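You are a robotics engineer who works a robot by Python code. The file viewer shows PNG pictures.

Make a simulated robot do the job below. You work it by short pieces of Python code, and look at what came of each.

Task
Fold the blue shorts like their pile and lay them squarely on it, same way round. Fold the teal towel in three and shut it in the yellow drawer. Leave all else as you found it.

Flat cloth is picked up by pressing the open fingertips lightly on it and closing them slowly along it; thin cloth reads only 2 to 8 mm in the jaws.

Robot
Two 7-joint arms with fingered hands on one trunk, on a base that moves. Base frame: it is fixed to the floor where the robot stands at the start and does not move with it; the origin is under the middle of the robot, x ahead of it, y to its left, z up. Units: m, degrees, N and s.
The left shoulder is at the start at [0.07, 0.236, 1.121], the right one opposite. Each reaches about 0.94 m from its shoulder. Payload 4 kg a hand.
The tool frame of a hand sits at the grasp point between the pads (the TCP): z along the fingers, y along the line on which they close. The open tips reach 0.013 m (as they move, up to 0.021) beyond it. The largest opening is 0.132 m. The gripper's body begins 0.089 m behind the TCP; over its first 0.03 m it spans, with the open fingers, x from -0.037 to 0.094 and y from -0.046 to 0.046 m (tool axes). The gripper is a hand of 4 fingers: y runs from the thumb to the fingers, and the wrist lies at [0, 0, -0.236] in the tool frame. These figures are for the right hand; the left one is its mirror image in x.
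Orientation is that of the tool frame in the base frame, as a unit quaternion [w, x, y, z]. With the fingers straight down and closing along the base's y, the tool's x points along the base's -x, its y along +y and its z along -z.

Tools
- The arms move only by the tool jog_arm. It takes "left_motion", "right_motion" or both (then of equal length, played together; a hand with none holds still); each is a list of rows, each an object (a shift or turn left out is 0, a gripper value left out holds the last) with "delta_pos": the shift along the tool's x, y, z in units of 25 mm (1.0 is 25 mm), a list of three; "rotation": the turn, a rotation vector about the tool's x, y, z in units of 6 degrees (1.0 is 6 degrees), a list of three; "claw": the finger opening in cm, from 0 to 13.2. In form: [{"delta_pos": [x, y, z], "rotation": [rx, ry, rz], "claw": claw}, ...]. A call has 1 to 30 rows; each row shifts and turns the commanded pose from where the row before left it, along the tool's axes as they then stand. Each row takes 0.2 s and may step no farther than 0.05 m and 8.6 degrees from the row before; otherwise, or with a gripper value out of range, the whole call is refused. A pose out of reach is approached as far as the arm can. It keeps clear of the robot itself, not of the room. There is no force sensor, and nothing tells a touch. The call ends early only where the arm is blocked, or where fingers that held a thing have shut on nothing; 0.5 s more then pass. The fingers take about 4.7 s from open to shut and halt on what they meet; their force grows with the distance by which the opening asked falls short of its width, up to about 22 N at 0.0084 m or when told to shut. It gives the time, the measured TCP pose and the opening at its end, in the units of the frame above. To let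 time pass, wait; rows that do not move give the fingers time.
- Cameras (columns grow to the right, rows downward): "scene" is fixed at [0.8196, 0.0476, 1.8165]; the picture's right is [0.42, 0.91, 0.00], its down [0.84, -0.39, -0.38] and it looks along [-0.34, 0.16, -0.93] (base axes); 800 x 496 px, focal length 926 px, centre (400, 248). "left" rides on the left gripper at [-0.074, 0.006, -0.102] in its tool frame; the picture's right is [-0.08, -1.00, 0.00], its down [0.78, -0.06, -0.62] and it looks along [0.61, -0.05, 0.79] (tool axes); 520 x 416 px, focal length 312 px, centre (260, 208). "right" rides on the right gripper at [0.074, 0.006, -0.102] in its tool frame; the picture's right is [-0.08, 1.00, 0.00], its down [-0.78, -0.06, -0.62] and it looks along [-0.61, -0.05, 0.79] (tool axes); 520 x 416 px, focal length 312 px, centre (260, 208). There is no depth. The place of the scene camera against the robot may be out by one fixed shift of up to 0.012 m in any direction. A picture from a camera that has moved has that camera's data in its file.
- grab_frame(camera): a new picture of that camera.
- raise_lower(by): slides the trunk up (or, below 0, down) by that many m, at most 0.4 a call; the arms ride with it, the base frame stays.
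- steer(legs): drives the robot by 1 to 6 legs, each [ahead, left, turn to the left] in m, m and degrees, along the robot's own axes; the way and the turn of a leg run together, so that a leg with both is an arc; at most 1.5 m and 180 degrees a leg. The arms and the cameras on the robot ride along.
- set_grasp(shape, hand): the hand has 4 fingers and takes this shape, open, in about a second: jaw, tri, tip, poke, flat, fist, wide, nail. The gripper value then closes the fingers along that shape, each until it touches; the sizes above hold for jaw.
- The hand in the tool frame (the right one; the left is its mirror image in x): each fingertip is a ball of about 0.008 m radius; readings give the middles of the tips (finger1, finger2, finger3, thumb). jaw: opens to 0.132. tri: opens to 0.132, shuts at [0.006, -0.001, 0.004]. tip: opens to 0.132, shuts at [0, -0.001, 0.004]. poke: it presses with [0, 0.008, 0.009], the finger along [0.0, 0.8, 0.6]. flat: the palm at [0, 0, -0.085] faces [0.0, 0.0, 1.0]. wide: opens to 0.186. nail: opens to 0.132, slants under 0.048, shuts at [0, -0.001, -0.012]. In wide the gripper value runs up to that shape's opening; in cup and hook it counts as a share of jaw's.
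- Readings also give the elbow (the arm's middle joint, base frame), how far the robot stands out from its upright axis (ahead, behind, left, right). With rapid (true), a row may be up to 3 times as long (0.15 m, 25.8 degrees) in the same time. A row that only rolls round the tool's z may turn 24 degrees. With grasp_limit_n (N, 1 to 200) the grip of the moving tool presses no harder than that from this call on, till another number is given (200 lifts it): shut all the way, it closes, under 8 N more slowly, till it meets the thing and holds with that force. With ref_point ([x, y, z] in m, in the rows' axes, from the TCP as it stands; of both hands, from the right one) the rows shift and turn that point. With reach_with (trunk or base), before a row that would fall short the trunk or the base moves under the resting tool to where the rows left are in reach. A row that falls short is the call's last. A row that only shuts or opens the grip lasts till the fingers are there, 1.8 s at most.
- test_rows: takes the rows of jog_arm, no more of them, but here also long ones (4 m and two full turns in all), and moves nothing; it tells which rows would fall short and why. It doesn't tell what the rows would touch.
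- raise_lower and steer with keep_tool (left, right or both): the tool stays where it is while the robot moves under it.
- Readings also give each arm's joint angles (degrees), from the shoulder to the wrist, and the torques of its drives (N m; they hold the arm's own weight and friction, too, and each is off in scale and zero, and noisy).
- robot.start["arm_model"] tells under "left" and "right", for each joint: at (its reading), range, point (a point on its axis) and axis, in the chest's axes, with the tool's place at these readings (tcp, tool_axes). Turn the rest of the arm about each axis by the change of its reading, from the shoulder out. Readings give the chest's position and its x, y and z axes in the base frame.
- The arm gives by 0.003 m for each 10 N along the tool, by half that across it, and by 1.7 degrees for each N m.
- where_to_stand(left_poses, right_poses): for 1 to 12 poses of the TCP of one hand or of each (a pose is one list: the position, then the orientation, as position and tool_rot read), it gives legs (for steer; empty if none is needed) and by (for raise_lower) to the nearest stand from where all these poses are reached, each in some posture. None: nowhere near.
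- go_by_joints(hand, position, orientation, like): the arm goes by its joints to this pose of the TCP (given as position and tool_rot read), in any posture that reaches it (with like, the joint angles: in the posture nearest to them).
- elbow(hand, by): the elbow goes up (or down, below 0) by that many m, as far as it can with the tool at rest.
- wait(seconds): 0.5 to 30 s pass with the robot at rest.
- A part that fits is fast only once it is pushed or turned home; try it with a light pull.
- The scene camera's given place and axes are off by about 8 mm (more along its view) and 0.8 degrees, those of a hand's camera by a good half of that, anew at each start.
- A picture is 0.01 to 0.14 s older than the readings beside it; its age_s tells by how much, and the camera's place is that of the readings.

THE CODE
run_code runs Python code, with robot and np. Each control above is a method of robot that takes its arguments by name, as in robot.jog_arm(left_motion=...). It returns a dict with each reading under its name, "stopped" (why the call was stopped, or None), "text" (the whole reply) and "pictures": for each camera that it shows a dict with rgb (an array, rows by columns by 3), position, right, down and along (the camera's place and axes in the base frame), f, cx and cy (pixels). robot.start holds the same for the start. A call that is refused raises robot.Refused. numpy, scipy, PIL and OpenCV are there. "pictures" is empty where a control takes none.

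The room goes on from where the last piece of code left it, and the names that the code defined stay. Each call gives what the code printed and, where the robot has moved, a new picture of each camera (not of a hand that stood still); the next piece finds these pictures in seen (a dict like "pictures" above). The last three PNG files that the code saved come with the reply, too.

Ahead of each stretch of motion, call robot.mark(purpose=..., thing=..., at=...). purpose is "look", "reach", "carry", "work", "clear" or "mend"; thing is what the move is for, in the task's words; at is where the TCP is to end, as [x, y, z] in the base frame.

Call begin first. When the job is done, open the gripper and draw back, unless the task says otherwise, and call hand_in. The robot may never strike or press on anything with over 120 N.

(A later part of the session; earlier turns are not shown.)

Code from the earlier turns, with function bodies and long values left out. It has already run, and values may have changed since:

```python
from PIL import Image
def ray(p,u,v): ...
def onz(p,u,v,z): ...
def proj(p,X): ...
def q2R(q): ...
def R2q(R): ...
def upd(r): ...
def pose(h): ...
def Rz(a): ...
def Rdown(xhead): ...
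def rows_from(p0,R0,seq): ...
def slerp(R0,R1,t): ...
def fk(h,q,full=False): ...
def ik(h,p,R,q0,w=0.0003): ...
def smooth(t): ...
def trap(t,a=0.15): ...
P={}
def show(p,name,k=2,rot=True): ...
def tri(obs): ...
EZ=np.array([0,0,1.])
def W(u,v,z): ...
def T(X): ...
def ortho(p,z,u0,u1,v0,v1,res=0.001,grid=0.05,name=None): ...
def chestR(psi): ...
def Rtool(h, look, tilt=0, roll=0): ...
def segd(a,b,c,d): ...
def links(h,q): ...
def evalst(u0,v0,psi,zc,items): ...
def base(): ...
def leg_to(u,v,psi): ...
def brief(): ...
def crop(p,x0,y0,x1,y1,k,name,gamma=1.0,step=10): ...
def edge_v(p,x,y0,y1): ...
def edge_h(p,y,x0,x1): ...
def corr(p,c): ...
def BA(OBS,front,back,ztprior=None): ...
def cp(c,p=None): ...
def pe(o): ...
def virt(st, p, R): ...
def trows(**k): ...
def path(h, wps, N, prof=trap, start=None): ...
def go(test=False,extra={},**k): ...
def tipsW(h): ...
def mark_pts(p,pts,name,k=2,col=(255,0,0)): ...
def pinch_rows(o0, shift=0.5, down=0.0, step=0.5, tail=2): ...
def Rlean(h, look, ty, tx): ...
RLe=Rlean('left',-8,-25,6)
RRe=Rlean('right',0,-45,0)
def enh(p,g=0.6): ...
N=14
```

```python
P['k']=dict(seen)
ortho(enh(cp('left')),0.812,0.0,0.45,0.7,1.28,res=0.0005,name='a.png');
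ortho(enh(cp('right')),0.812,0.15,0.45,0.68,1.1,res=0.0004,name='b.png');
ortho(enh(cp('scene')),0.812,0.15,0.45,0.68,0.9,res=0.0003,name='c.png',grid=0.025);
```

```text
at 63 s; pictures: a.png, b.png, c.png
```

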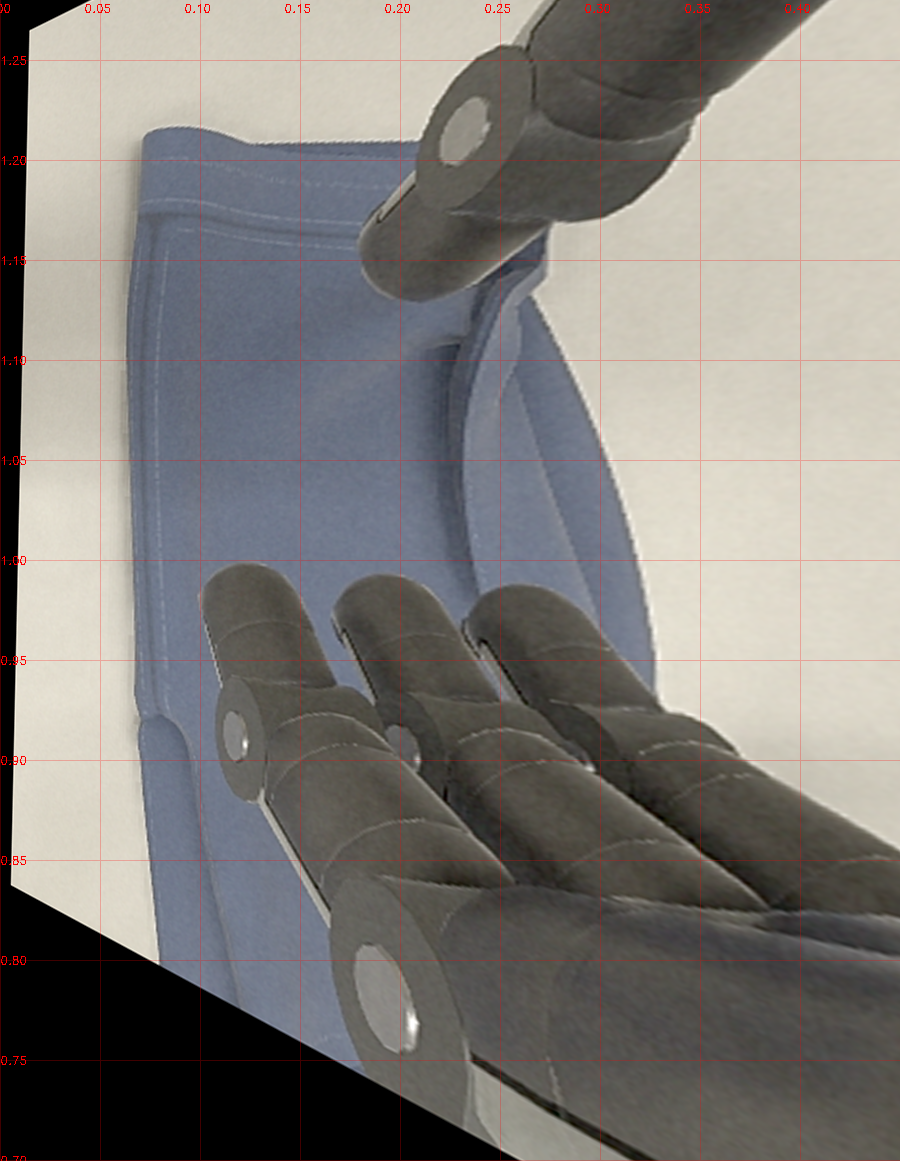

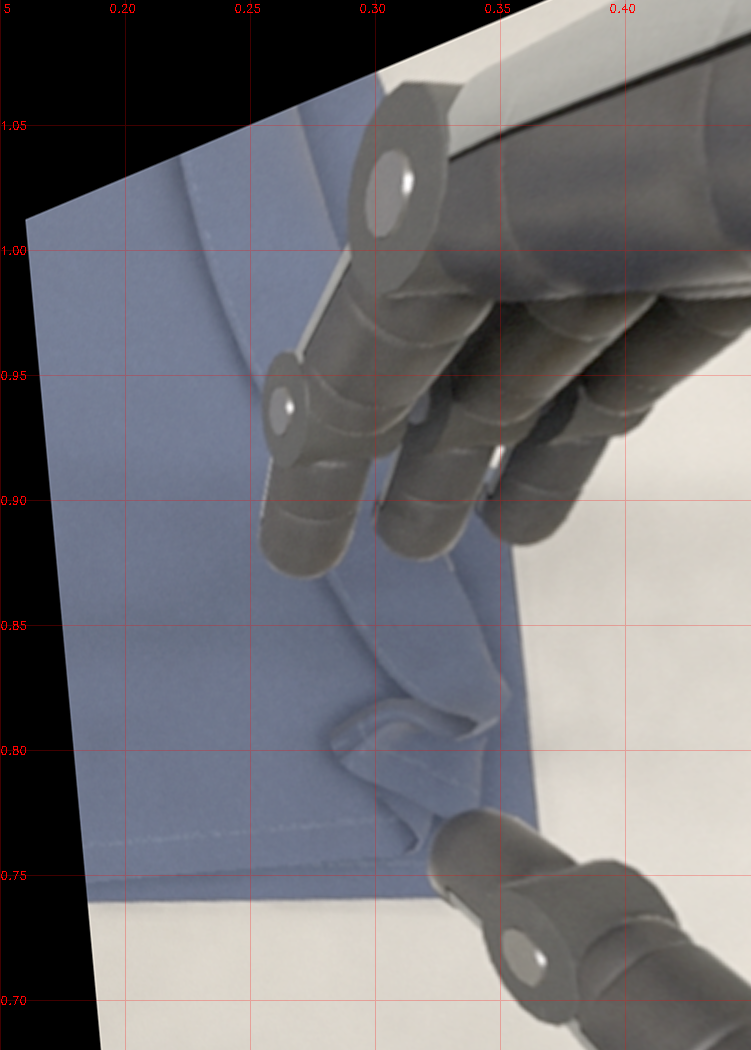

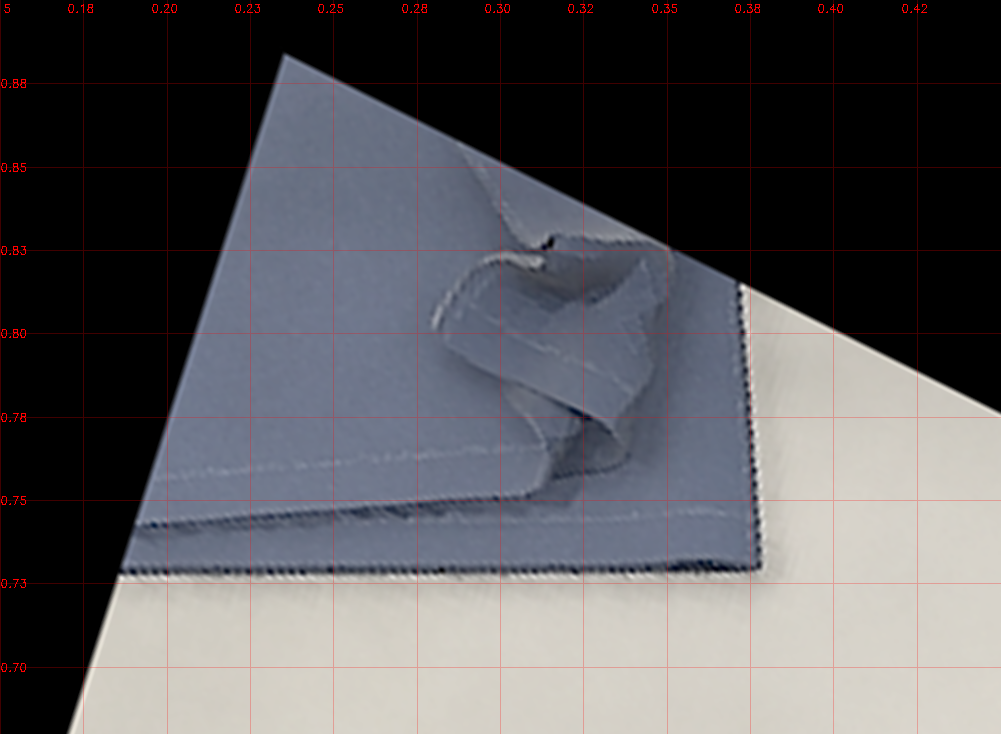

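```python
robot.mark(purpose='reach',thing='blue shorts',at=W(0.12,0.81,0.97).tolist())
upd(robot.steer(legs=[leg_to(0.17,0.385,0)]))
brief()
```

```text
t 65.7 stopped None base [ 0.166  0.386 -0.2  ] chest z 1.1695
left [-0.2018  0.8063  1.0198] z-axis [ 0.003 -0.001 -1.   ] open 0.0448 q [154.2, 59.1, -139.6, 120.2, -84.1, 28.9, -0.1] 
    tq [13.67, -8.17, 5.5, -2.72, -0.04, -0.03, -0.12] tips [[-0.0224, 0.0296, 0.0048], [0.0002, 0.0301, 0.0046], [0.0229, 0.0304, 0.0051], [-0.0002, -0.0316, 0.0039]]
right [0.1105 0.8133 0.97  ] z-axis [-0.146 -0.217 -0.965] open 0.0457 q [119.2, 9.8, -107.8, 100.3, -61.7, 38.1, 130.8] 
    tq [11.16, 1.23, 6.45, -0.93, 0.73, 0.39, 0.01] tips [[0.0232, 0.0302, 0.0051], [0.0012, 0.03, 0.0046], [-0.023, 0.0298, 0.0056], [-0.0004, -0.0317, 0.003]]
at 66 s; pictures: scene, right, left
```

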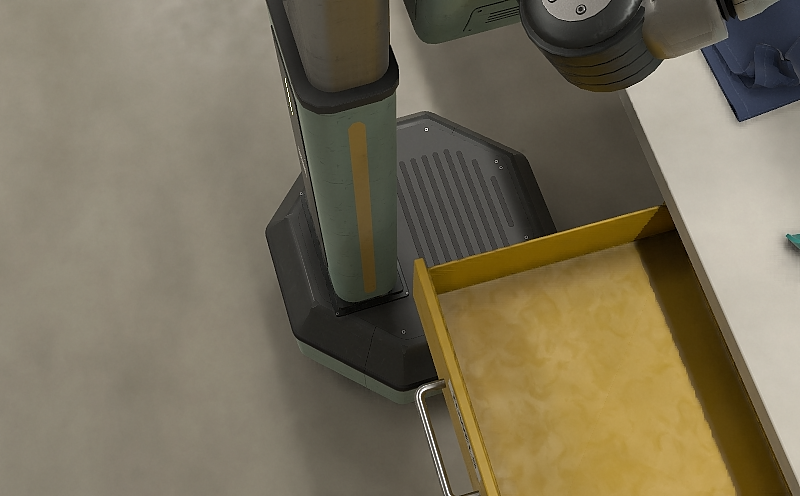

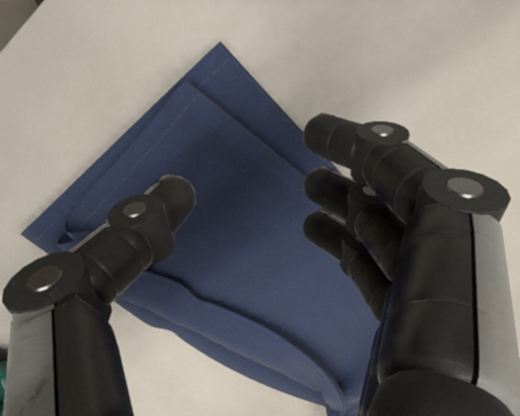

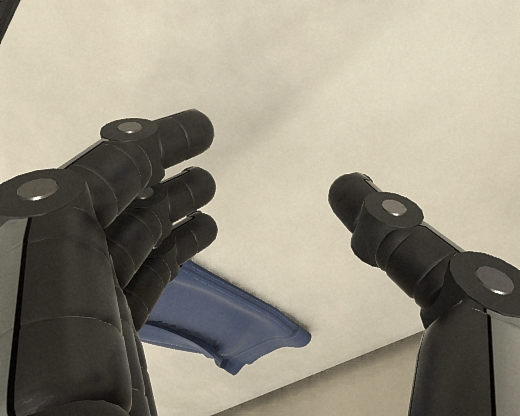

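```python
P['l']=dict(seen)
ortho(enh(cp('right')),0.812,0.0,0.45,0.68,1.28,res=0.0005,name='a.png');
d15=W(np.cos(np.radians(15)),np.sin(np.radians(15)),0)
rk0=W(0.218,0.945,0)+0.068*d15
RL2=Rtool('left',0);RR2=Rtool('right',105)
robot.mark(purpose='mend',thing='blue shorts',at=(rk0+EZ*0.85).tolist())
N=16
go(left=path('left',[(0.7,W(0.06,0.93,0.90),slerp(pose('left')[1],RL2,0.85),6.0),(1,W(0.098,0.945,0.85),RL2,6.0)],N),
   right=path('right',[(0.6,W(0.26,0.93,0.91),slerp(pose('right')[1],RR2,0.75),12.0),(1,rk0+EZ*0.85,RR2,12.0)],N))
brief()
```

```text
t 70.0 stopped None base [ 0.166  0.386 -0.2  ] chest z 1.1695
left [0.0986 0.9467 0.8503] z-axis [ 0.    -0.002 -1.   ] open 0.0592 q [112.9, 10.4, -126.7, 89.7, -57.7, 22.6, -11.7] 
    tq [25.86, 0.65, 5.44, -2.62, -0.1, -0.1, -0.07] tips [[-0.0236, 0.0378, 0.005], [-0.0003, 0.038, 0.0047], [0.0237, 0.0379, 0.0053], [0.0002, -0.0392, 0.0042]]
right [0.283  0.9637 0.8501] z-axis [-0.001 -0.002 -1.   ] open 0.1201 q [111.8, 17.4, -126.3, 89.0, -60.7, 21.1, 55.4] 
    tq [13.21, -0.95, 5.9, -0.6, 0.23, 0.36, 0.11] tips [[0.0228, 0.0683, 0.0057], [-0.0008, 0.0688, 0.0054], [-0.0228, 0.0674, 0.0056], [-0.0003, -0.0706, 0.0033]]
at 70 s; pictures: scene, right, left, a.png
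```

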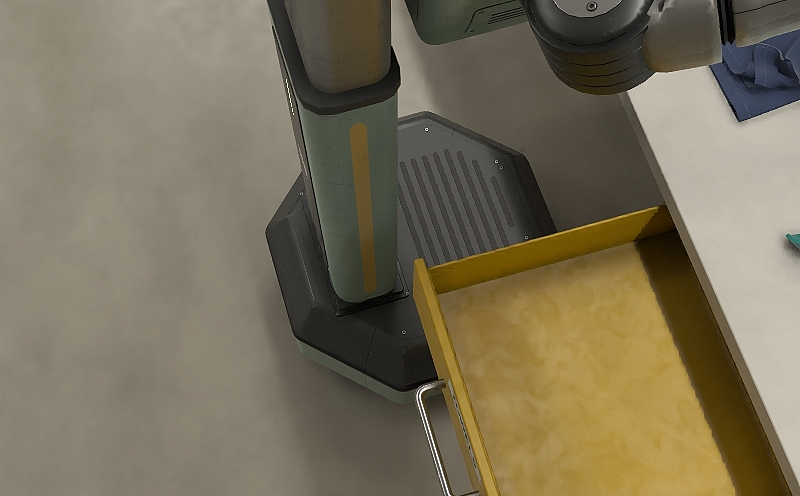

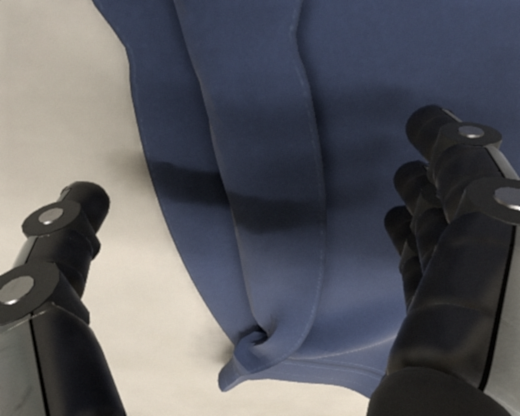

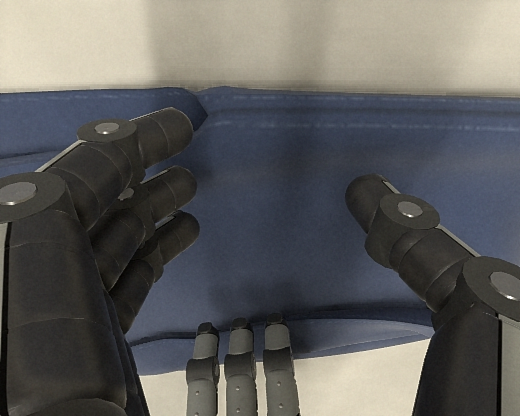

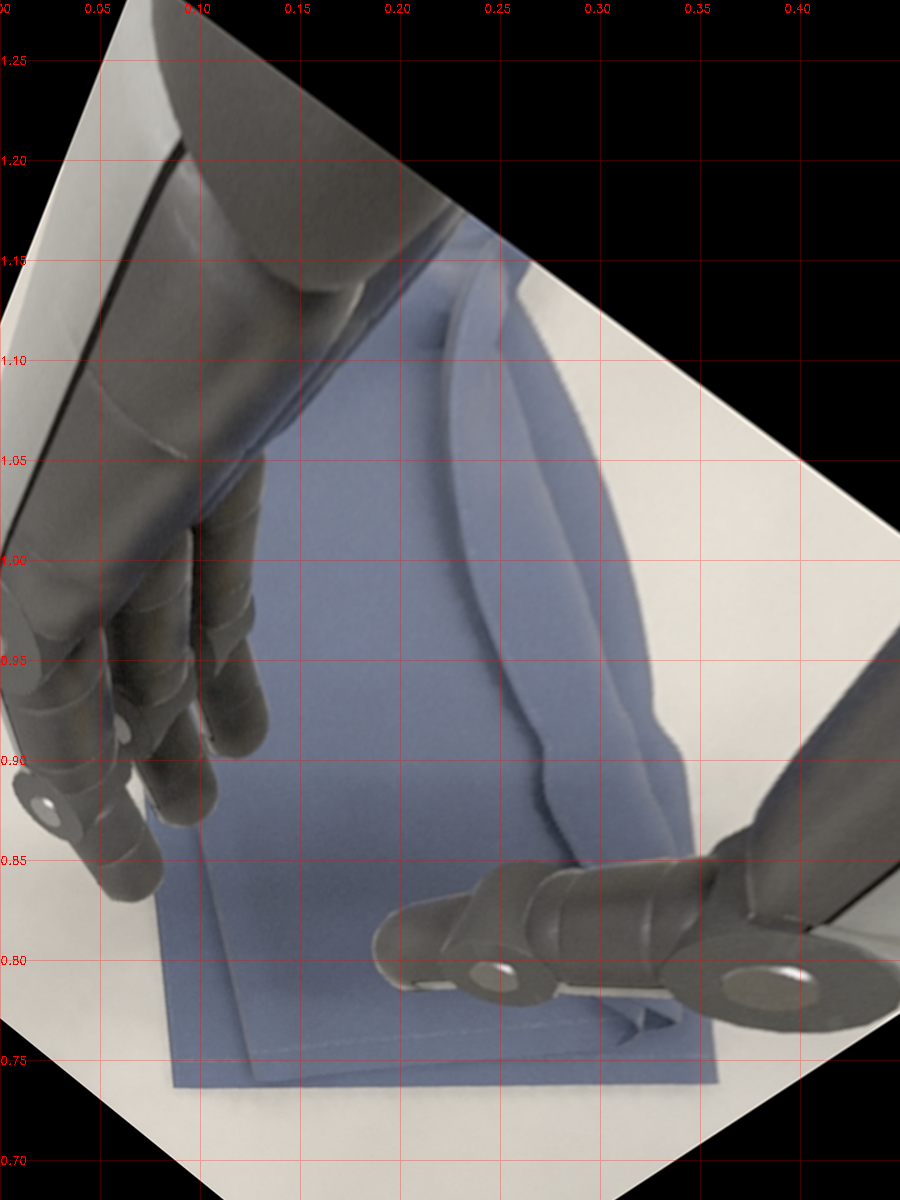

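```python
P['m']=dict(seen)
robot.mark(purpose='mend',thing='blue shorts',at=(rk0+EZ*0.822).tolist())
N=6
go(left=path('left',[(1,W(0.098,0.946,0.814),RL2)],N,smooth),right=path('right',[(1,rk0+0.006*d15+EZ*0.8215,RR2)],N,smooth))
brief()
```

```text
t 71.6 stopped None base [ 0.166  0.386 -0.2  ] chest z 1.1707
left [0.0985 0.9462 0.8141] z-axis [ 0.002 -0.004 -1.   ] open 0.0592 q [107.5, 10.6, -125.7, 87.7, -58.1, 18.3, -13.2] 
    tq [26.06, 0.15, 5.28, -2.0, -0.16, -0.17, -0.09] tips [[-0.0236, 0.0378, 0.005], [-0.0003, 0.038, 0.0047], [0.0237, 0.0379, 0.0053], [0.0002, -0.0392, 0.0042]]
right [0.2893 0.9637 0.8209] z-axis [ 0.001  0.004 -1.   ] open 0.1201 q [108.6, 17.8, -127.2, 88.6, -59.0, 17.9, 55.5] 
    tq [12.92, -0.49, 5.49, -0.25, 0.35, 0.2, 0.02] tips [[0.0228, 0.0683, 0.0057], [-0.0008, 0.0688, 0.0054], [-0.0228, 0.0674, 0.0056], [-0.0003, -0.0706, 0.0033]]
at 72 s; pictures: scene, right, left
```

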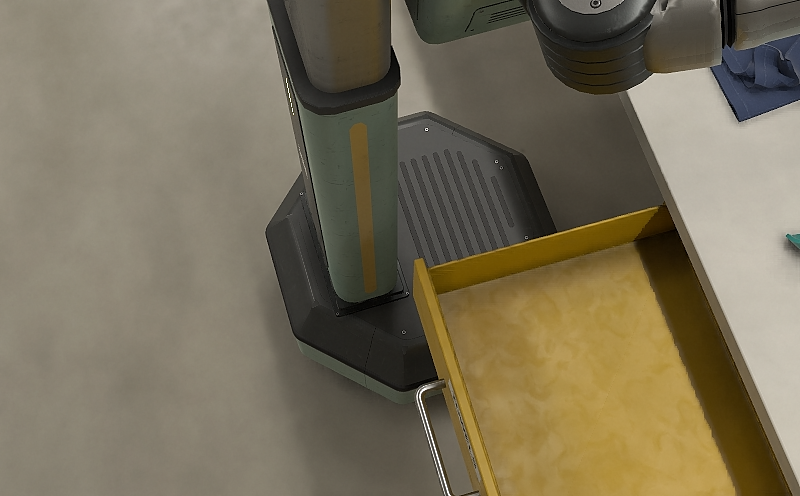

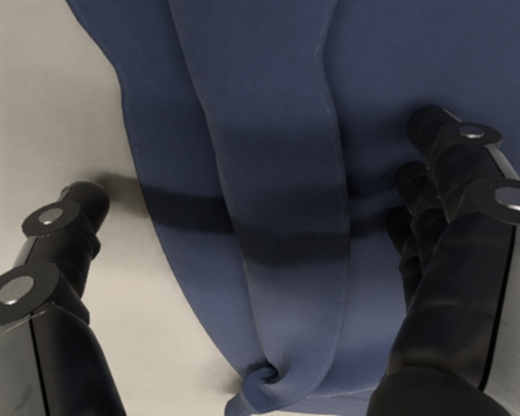

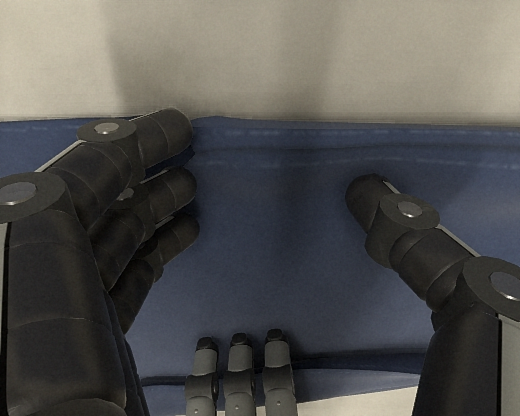

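```python
pR=pose('right')[0]
robot.mark(purpose='mend',thing='blue shorts',at=(pR+0.08*d15).tolist())
N=10
sl=path('left',[(1,W(0.0985,0.946,0.8105),RL2)],2,smooth);sl+= [sl[-1]]*(N-2)
go(left=sl,right=path('right',[(1,pR+0.08*d15-EZ*0.0005,RR2)],N))
brief()
```

```text
t 74.0 stopped None base [ 0.166  0.386 -0.2  ] chest z 1.17
left [0.0987 0.9465 0.8128] z-axis [-0.002  0.004 -1.   ] open 0.0599 q [107.5, 10.5, -125.7, 87.9, -58.1, 17.9, -13.1] 
    tq [22.89, -0.02, 4.84, -2.02, 0.15, -0.15, -0.14] tips [[-0.0236, 0.0378, 0.005], [0.0003, 0.0385, 0.0058], [0.0232, 0.0377, 0.006], [0.0001, -0.0399, 0.0036]]
right [0.3665 0.9843 0.8201] z-axis [-0.002 -0.006 -1.   ] open 0.1201 q [106.1, 26.4, -124.9, 84.1, -63.9, 17.3, 42.5] 
    tq [13.35, -1.5, 5.97, -0.08, 0.22, 0.19, 0.12] tips [[0.0228, 0.0683, 0.0057], [-0.0008, 0.0688, 0.0054], [-0.0228, 0.0674, 0.0056], [-0.0003, -0.0706, 0.0033]]
at 74 s; pictures: scene, right
```

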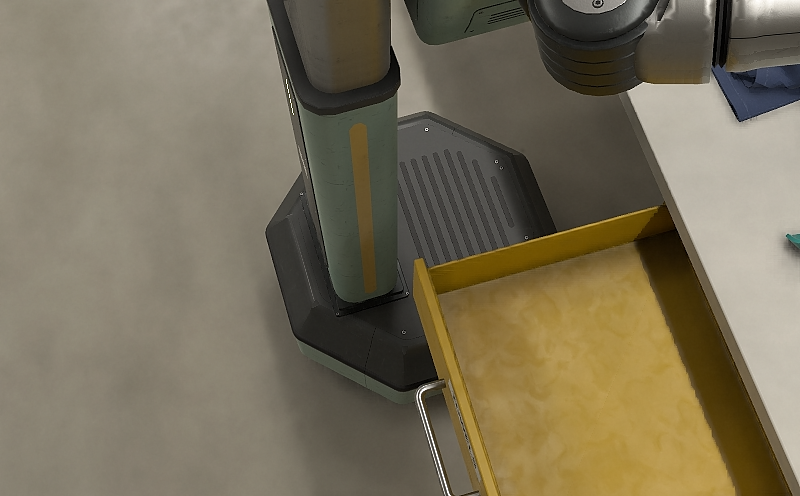

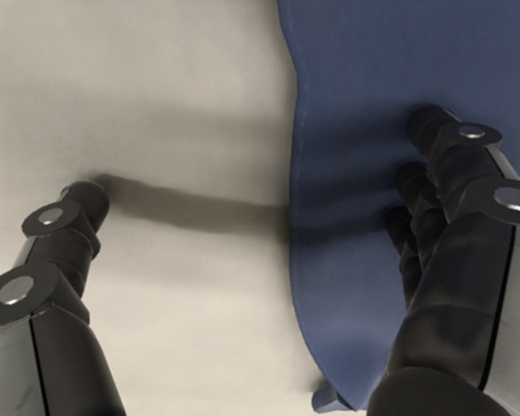

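```python
robot.mark(purpose='mend',thing='blue shorts',at=W(0.36,0.78,0.93).tolist())
N=11
go(right=path('right',[(0.25,W(0.37,0.975,0.865),RR2,9.0),(1,W(0.36,0.77,0.93),Rtool('right',100),9.0)],N))
brief()
g=robot.grab_frame(camera='left')['pictures']['left']
Image.fromarray(g['rgb']).resize((1040,832)).save('c.png')
```

```text
t 77.1 stopped None base [ 0.166  0.386 -0.2  ] chest z 1.1695
left [0.0989 0.9464 0.8125] z-axis [-0.002  0.004 -1.   ] open 0.0598 q [107.4, 10.4, -125.8, 87.7, -58.1, 17.9, -13.2] 
    tq [23.87, 0.14, 4.81, -1.52, 0.22, -0.11, -0.08] tips [[-0.0236, 0.0378, 0.005], [0.0005, 0.0382, 0.0053], [0.0223, 0.0382, 0.0054], [0.0005, -0.0383, 0.0046]]
right [0.3615 0.769  0.9291] z-axis [ 0.004  0.002 -1.   ] open 0.0893 q [126.9, 44.5, -117.4, 136.5, -71.5, 17.0, 78.6] 
    tq [7.72, -3.78, 5.66, -0.5, 0.26, 0.4, 0.0] tips [[0.0234, 0.0526, 0.0052], [0.0003, 0.0531, 0.0046], [-0.0231, 0.053, 0.0054], [-0.0001, -0.054, 0.0038]]
at 77 s; pictures: scene, right, c.png
```

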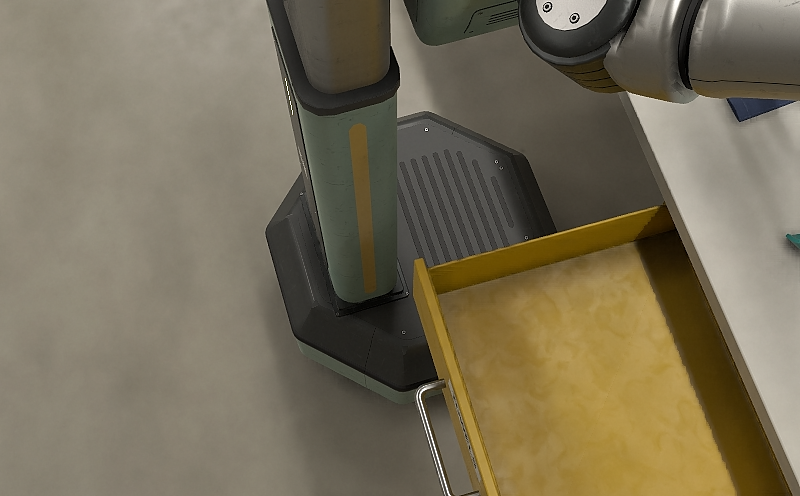

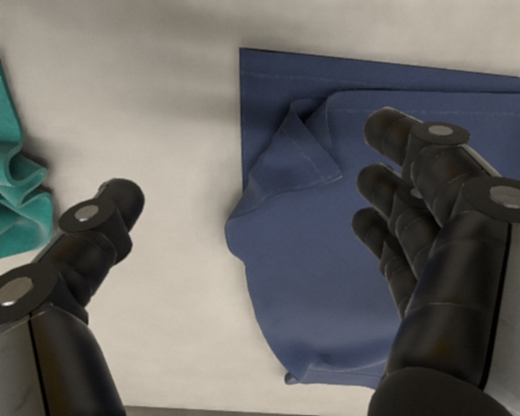

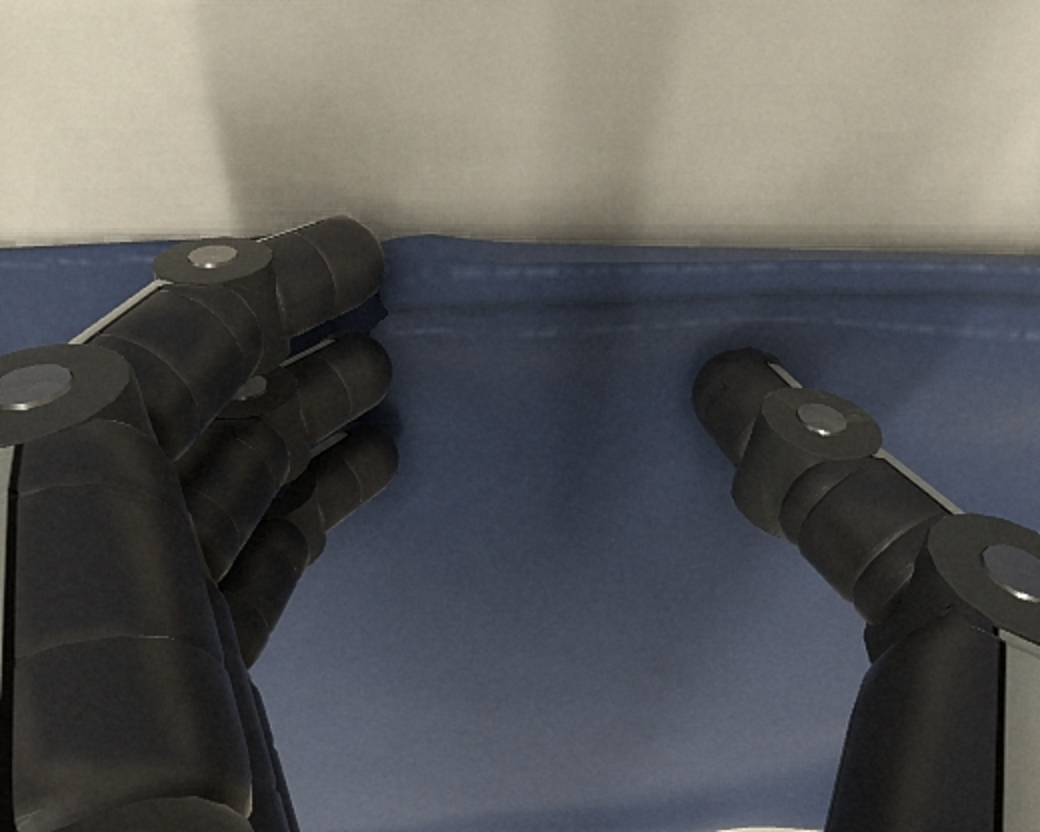

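```python
P['n']=dict(seen)
ortho(enh(cp('right')),0.81,0.15,0.48,0.68,1.28,res=0.0005,name='a.png');
crop(seen['right'],210,30,400,280,5,'b.png',0.6,20)
```

```text
at 77 s; pictures: a.png, b.png
```

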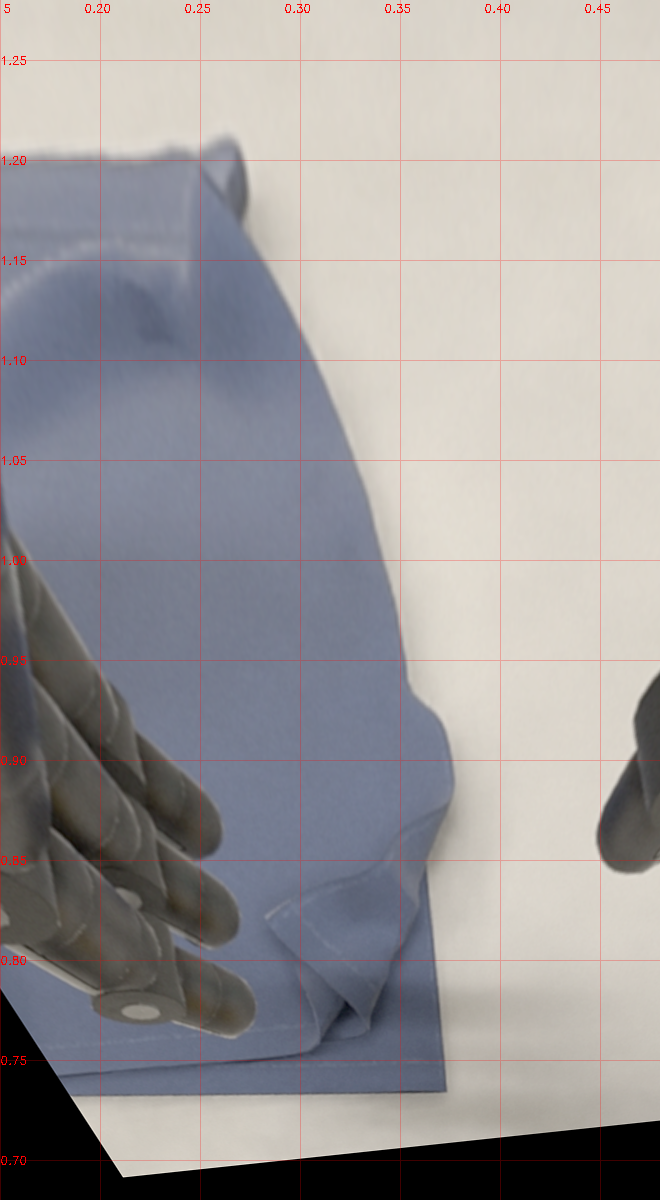

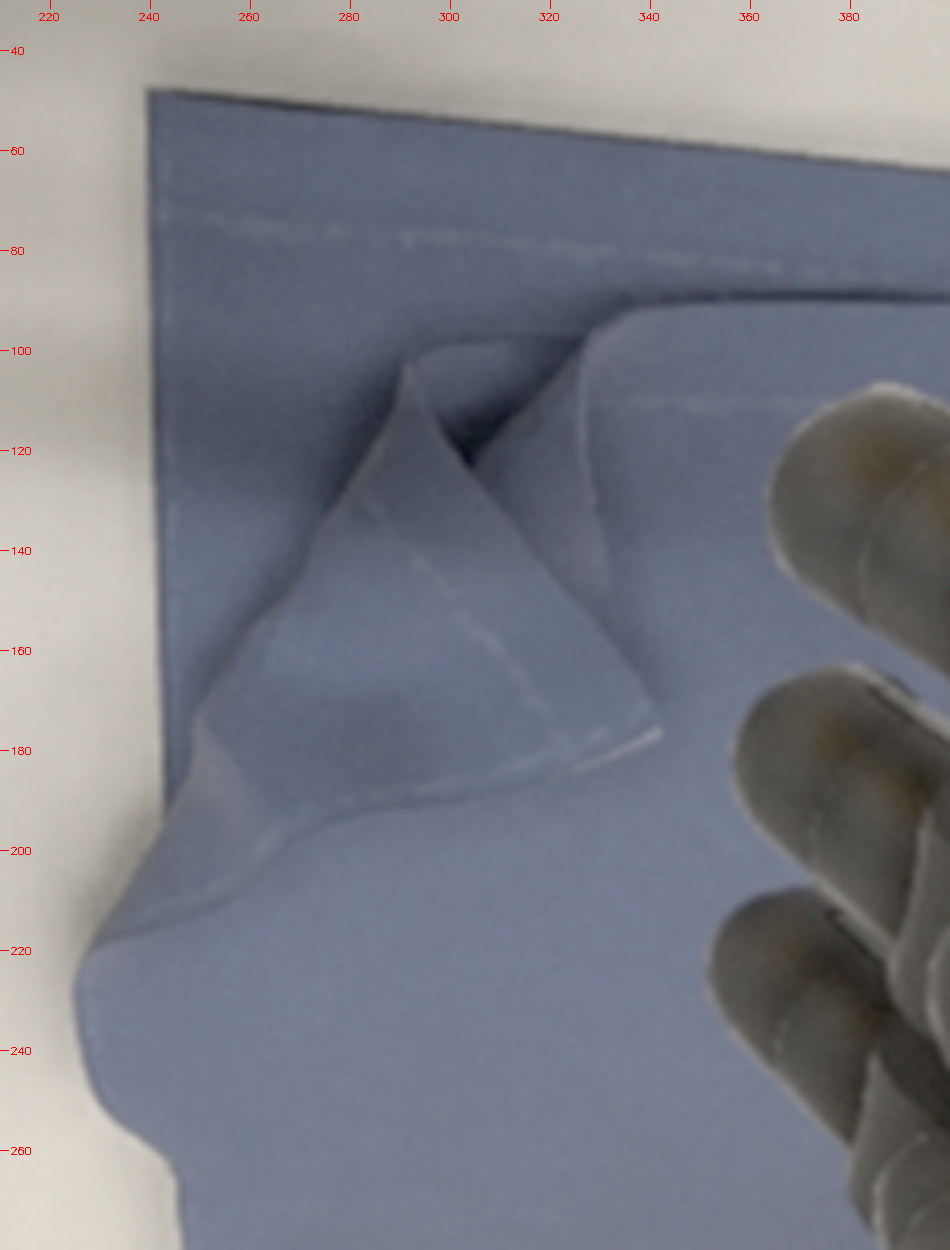

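```python
dd=W(np.cos(np.radians(-25)),np.sin(np.radians(-25)),0)
rk=W(0.262,0.835,0)+0.068*dd;RR3=Rtool('right',65)
robot.mark(purpose='mend',thing='blue shorts',at=(rk+0.115*dd+EZ*0.822).tolist())
p0=pose('right')
s1=path('right',[(0.6,rk-0.004*dd+EZ*0.86,slerp(p0[1],RR3,0.9),12.0),(1,rk+EZ*0.8225,RR3,12.0)],10)
s2=path('right',[(1,rk+0.105*dd+EZ*0.8225,RR3)],12,start=(s1[-1][0],RR3))
go(right=s1+s2)
brief()
```

```text
t 82.1 stopped None base [ 0.166  0.386 -0.2  ] chest z 1.1688
left [0.0989 0.9466 0.8127] z-axis [-0.004  0.004 -1.   ] open 0.0599 q [107.5, 10.5, -125.8, 87.7, -58.2, 18.0, -13.2] 
    tq [23.24, 0.15, 4.99, -1.77, 0.19, -0.12, -0.1] tips [[-0.0236, 0.0378, 0.005], [0.0, 0.0375, 0.0063], [0.0223, 0.0382, 0.0054], [0.0, -0.0401, 0.0034]]
right [0.418  0.7624 0.823 ] z-axis [-0.004 -0.001 -1.   ] open 0.1217 q [112.4, 54.3, -124.6, 134.2, -69.4, -1.6, 100.9] 
    tq [7.57, -3.29, 5.38, 1.99, 0.3, 0.31, 0.1] tips [[0.0236, 0.0674, 0.0044], [0.0009, 0.0677, 0.0061], [-0.023, 0.0671, 0.0059], [-0.0002, -0.0705, 0.0047]]
at 82 s; pictures: scene, right
```

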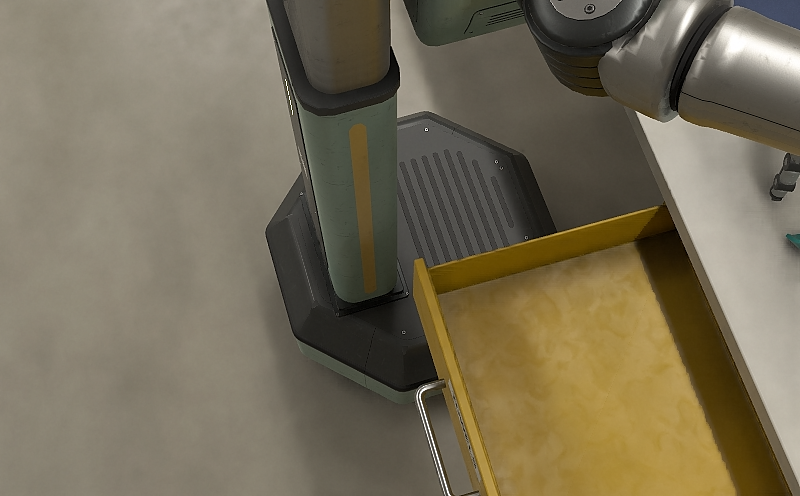

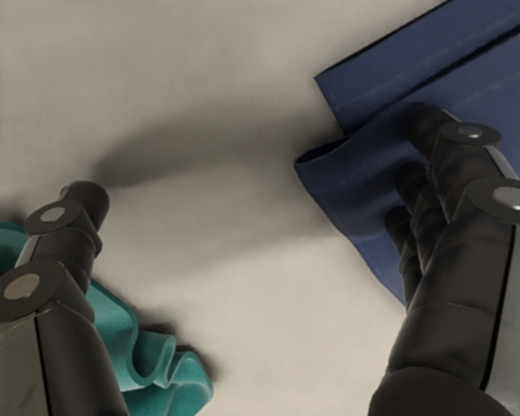

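```python
P['o']=dict(seen)
pR=pose('right')[0]
print('top corner',T(onz(cp('right'),294,163,0.812)),'lower corner',T(onz(cp('right'),314,77,0.804)))
robot.mark(purpose='mend',thing='blue shorts',at=(pR+W(-0.02,-0.027,-0.004)).tolist())
s1=path('right',[(1,pR-EZ*0.0045,RR3)],2,smooth)
s2=path('right',[(1,pR+W(-0.02,-0.027,-0.0045),Rtool('right',61))],7,start=(s1[-1][0],RR3))
go(right=s1+s2)
brief()
```

```text
top corner [0.3941 0.7595 0.812 ] lower corner [0.3736 0.7351 0.804 ]
t 84.8 stopped None base [ 0.166  0.386 -0.2  ] chest z 1.1688
left [0.099  0.9463 0.8127] z-axis [-0.004  0.004 -1.   ] open 0.0599 q [107.5, 10.5, -125.8, 87.7, -58.2, 18.0, -13.2] 
    tq [23.32, 0.32, 4.98, -2.15, 0.23, -0.05, -0.09] tips [[-0.0236, 0.0378, 0.005], [-0.0003, 0.0381, 0.005], [0.0223, 0.0382, 0.0054], [0.0, -0.0401, 0.0034]]
right [0.398  0.7358 0.8183] z-axis [-0.003  0.005 -1.   ] open 0.1199 q [110.4, 51.8, -123.4, 139.4, -69.2, -4.9, 112.2] 
    tq [7.21, -3.16, 5.35, 2.53, 0.55, 0.31, 0.12] tips [[0.0236, 0.0674, 0.0044], [0.0003, 0.0685, 0.0043], [-0.023, 0.0671, 0.0059], [-0.0004, -0.0697, 0.0036]]
at 85 s; pictures: scene, right
```

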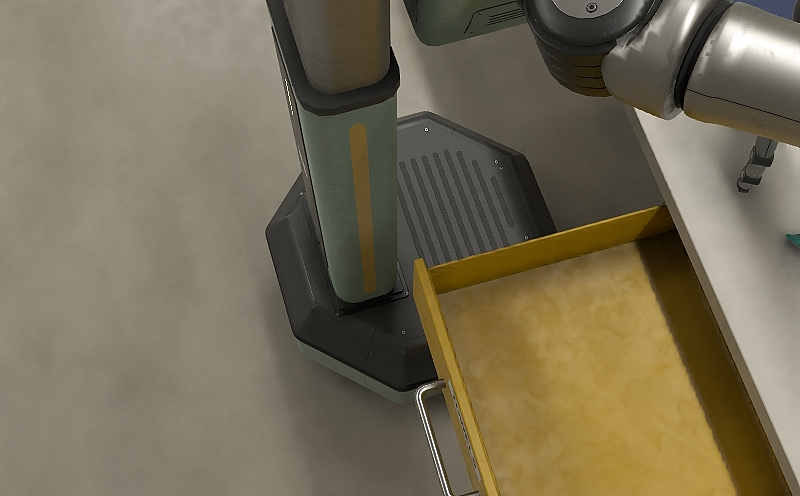

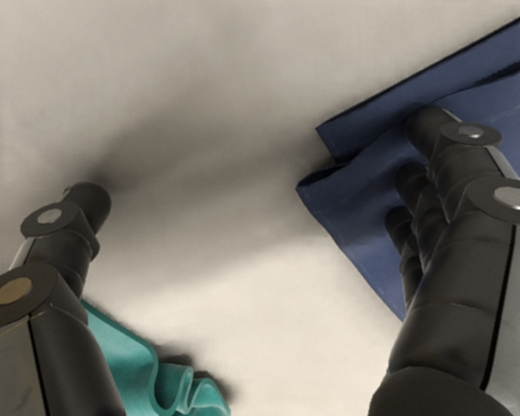

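```python
P['p']=dict(seen)
print('top corner',T(onz(cp('right'),296,187,0.812)),'lower corner',T(onz(cp('right'),316,128,0.804)))
ortho(enh(cp('right')),0.806,0.2,0.48,0.66,0.9,res=0.0004,name='a.png',grid=0.025);
robot.mark(purpose='reach',thing='blue shorts',at=W(0.36,0.85,0.95).tolist())
go(right=path('right',[(0.3,W(0.398,0.745,0.865),Rtool('right',70),9.0),(1,W(0.35,0.83,0.96),Rtool('right',125),9.0)],12))
brief()
```

```text
top corner [0.3777 0.7424 0.812 ] lower corner [0.3596 0.7276 0.804 ]
t 87.6 stopped None base [ 0.166  0.386 -0.2  ] chest z 1.1697
left [0.0989 0.9464 0.8127] z-axis [-0.002  0.004 -1.   ] open 0.0599 q [107.5, 10.5, -125.8, 87.7, -58.1, 18.0, -13.2] 
    tq [23.25, 0.22, 4.7, -1.03, 0.15, -0.26, -0.08] tips [[-0.0236, 0.0378, 0.005], [-0.0003, 0.0381, 0.005], [0.0223, 0.0382, 0.0054], [0.0, -0.0401, 0.0034]]
right [0.3488 0.8302 0.9587] z-axis [ 0.008 -0.008 -1.   ] open 0.0911 q [128.0, 38.4, -117.7, 122.5, -72.6, 23.2, 45.9] 
    tq [9.55, -2.39, 6.15, -0.51, 0.15, 0.31, 0.0] tips [[0.0238, 0.0524, 0.0056], [-0.0004, 0.0538, 0.0048], [-0.0234, 0.0525, 0.0059], [-0.0006, -0.055, 0.0041]]
at 88 s; pictures: scene, right, a.png
```

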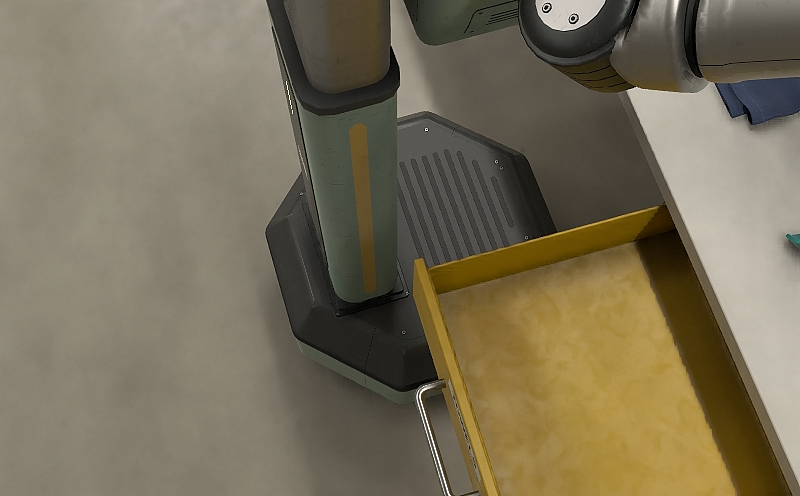

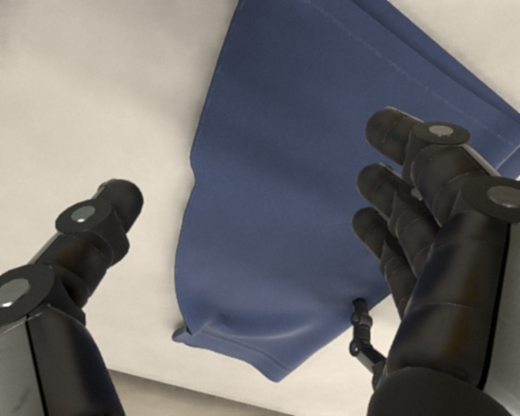

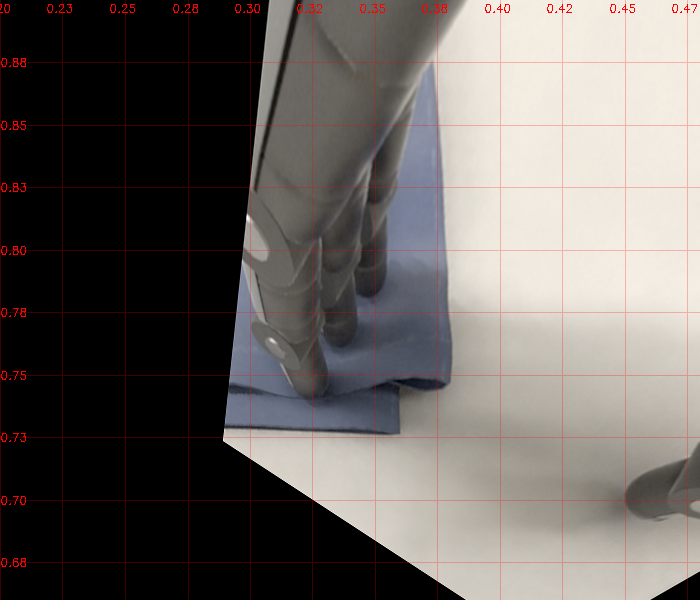

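```python
P['q']=dict(seen)
ortho(enh(cp('right')),0.81,0.0,0.45,0.68,1.28,res=0.0005,name='a.png');
```

```text
at 88 s; pictures: a.png
```

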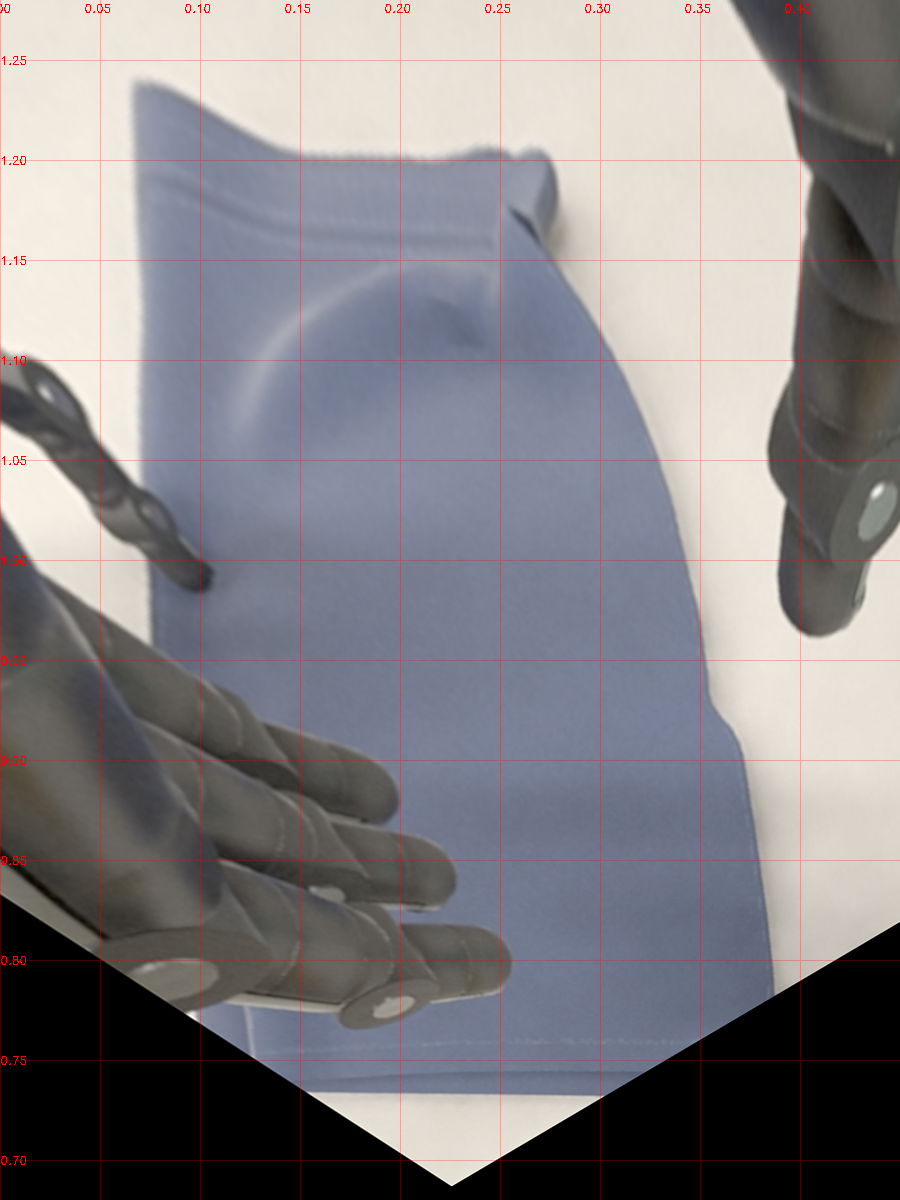

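```python
RR4=Rtool('right',180);g2=W(0.308,0.943,0)
robot.mark(purpose='reach',thing='blue shorts',at=(g2+EZ*0.815).tolist())
go(right=path('right',[(0.65,g2+W(0.003,-0.005,0.865),slerp(pose('right')[1],RR4,0.92),6.0),(1,g2+EZ*0.816,RR4,6.0)],15))
brief()
```

```text
t 90.9 stopped None base [ 0.166  0.386 -0.2  ] chest z 1.1711
left [0.0988 0.9461 0.8127] z-axis [-0.002  0.006 -1.   ] open 0.0599 q [107.3, 10.5, -125.8, 87.8, -58.0, 17.7, -13.1] 
    tq [23.28, 0.16, 4.43, -1.76, -0.1, -0.12, -0.17] tips [[-0.0236, 0.0378, 0.005], [-0.0003, 0.0381, 0.005], [0.0223, 0.0382, 0.0054], [0.0, -0.0401, 0.0034]]
right [0.3067 0.9437 0.8192] z-axis [-0.006 -0.    -1.   ] open 0.0599 q [107.7, 22.8, -124.6, 93.6, -61.2, 14.5, -20.2] 
    tq [11.42, -1.28, 4.74, 0.36, 0.38, 0.19, -0.06] tips [[0.0231, 0.0378, 0.0048], [0.0006, 0.0374, 0.0043], [-0.0236, 0.0383, 0.0054], [0.0001, -0.0388, 0.003]]
at 91 s; pictures: scene, right
```

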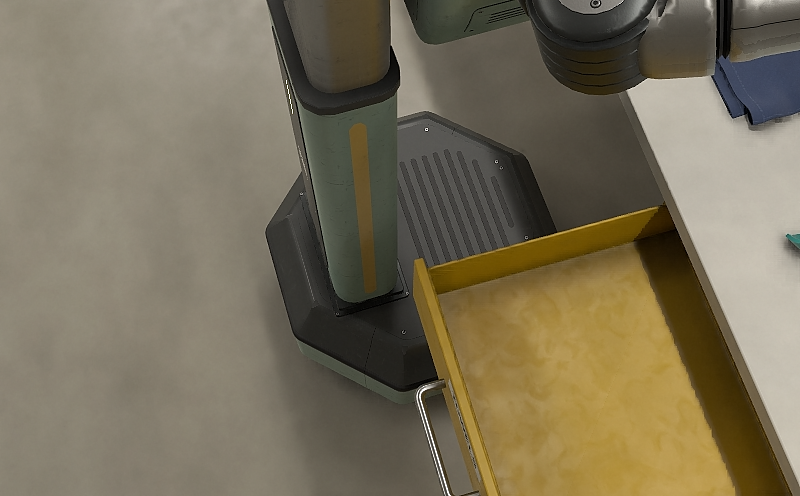

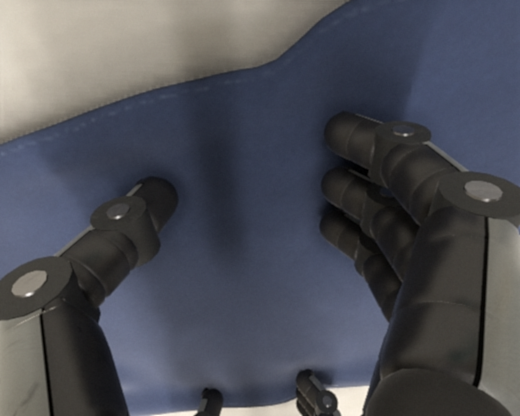

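```python
robot.mark(purpose='reach',thing='blue shorts',at=(g2+EZ*0.817).tolist())
upd(robot.jog_arm(left_motion=pinch_rows(6,0.0,0.001,0.4),right_motion=pinch_rows(6,0.0,0.0,0.4)))
brief()
P['r']=dict(seen)
```

```text
t 95.4 stopped None base [ 0.166  0.386 -0.2  ] chest z 1.1709
left [0.0993 0.9462 0.8128] z-axis [-0.003  0.008 -1.   ] open 0.0113 q [107.3, 10.4, -125.8, 87.8, -58.0, 17.6, -12.9] 
    tq [22.57, -0.01, 4.1, -1.9, -0.21, -0.18, -0.08] tips [[-0.023, 0.0116, 0.0051], [0.0002, 0.0139, 0.0046], [0.0235, 0.01, 0.0029], [-0.0001, -0.0078, 0.0001]]
right [0.3067 0.9435 0.8186] z-axis [-0.006 -0.    -1.   ] open 0.0131 q [107.7, 22.8, -124.6, 93.6, -61.2, 14.5, -20.3] 
    tq [11.63, -1.47, 5.31, 0.38, 0.24, 0.1, 0.06] tips [[0.0228, 0.0096, 0.0026], [-0.0002, 0.013, 0.0038], [-0.0229, 0.0105, 0.0028], [-0.0001, -0.008, 0.0001]]
at 96 s; pictures: scene, right, left
```

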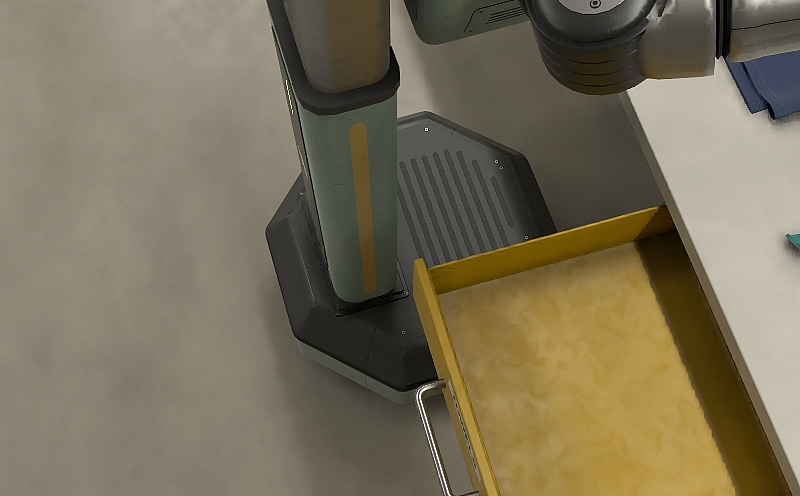

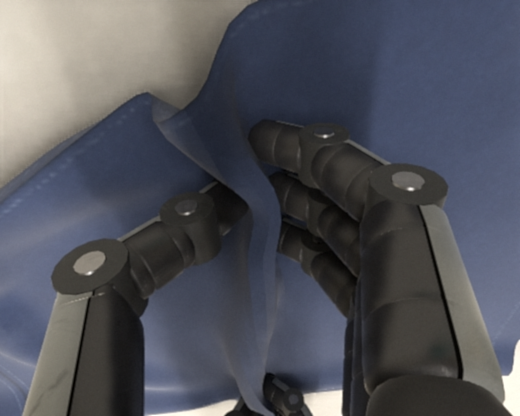

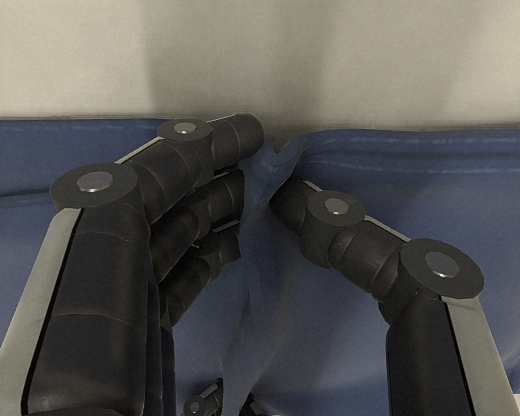

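```python
robot.mark(purpose='work',thing='blue shorts',at=W(0.307,0.94,0.95).tolist())
N=11
go(left=path('left',[(1,W(0.099,0.94,0.947),RL2)],N),right=path('right',[(1,W(0.308,0.937,0.954),RR4)],N))
brief()
P['s']=dict(seen)
```

```text
t 98.2 stopped None base [ 0.166  0.386 -0.2  ] chest z 1.1698
left [0.0984 0.9407 0.9437] z-axis [ 0.  0. -1.] open 0.0095 q [120.8, 12.9, -120.3, 91.4, -66.5, 29.1, -14.1] 
    tq [25.23, 1.05, 5.27, -3.5, -0.65, -0.16, -0.09] tips [[-0.023, 0.0095, 0.0043], [0.0007, 0.0138, 0.0053], [0.0229, 0.0092, 0.0029], [0.0005, -0.007, -0.0001]]
right [0.3071 0.9374 0.9517] z-axis [ 0.004  0.004 -1.   ] open 0.0122 q [121.7, 24.6, -119.8, 97.3, -71.0, 25.7, -20.3] 
    tq [12.1, -1.15, 5.93, -1.01, -0.2, 0.17, 0.07] tips [[0.0227, 0.0089, 0.0025], [-0.0002, 0.013, 0.0038], [-0.0231, 0.0107, 0.0027], [-0.0001, -0.008, 0.0001]]
at 98 s; pictures: scene, right, left
```

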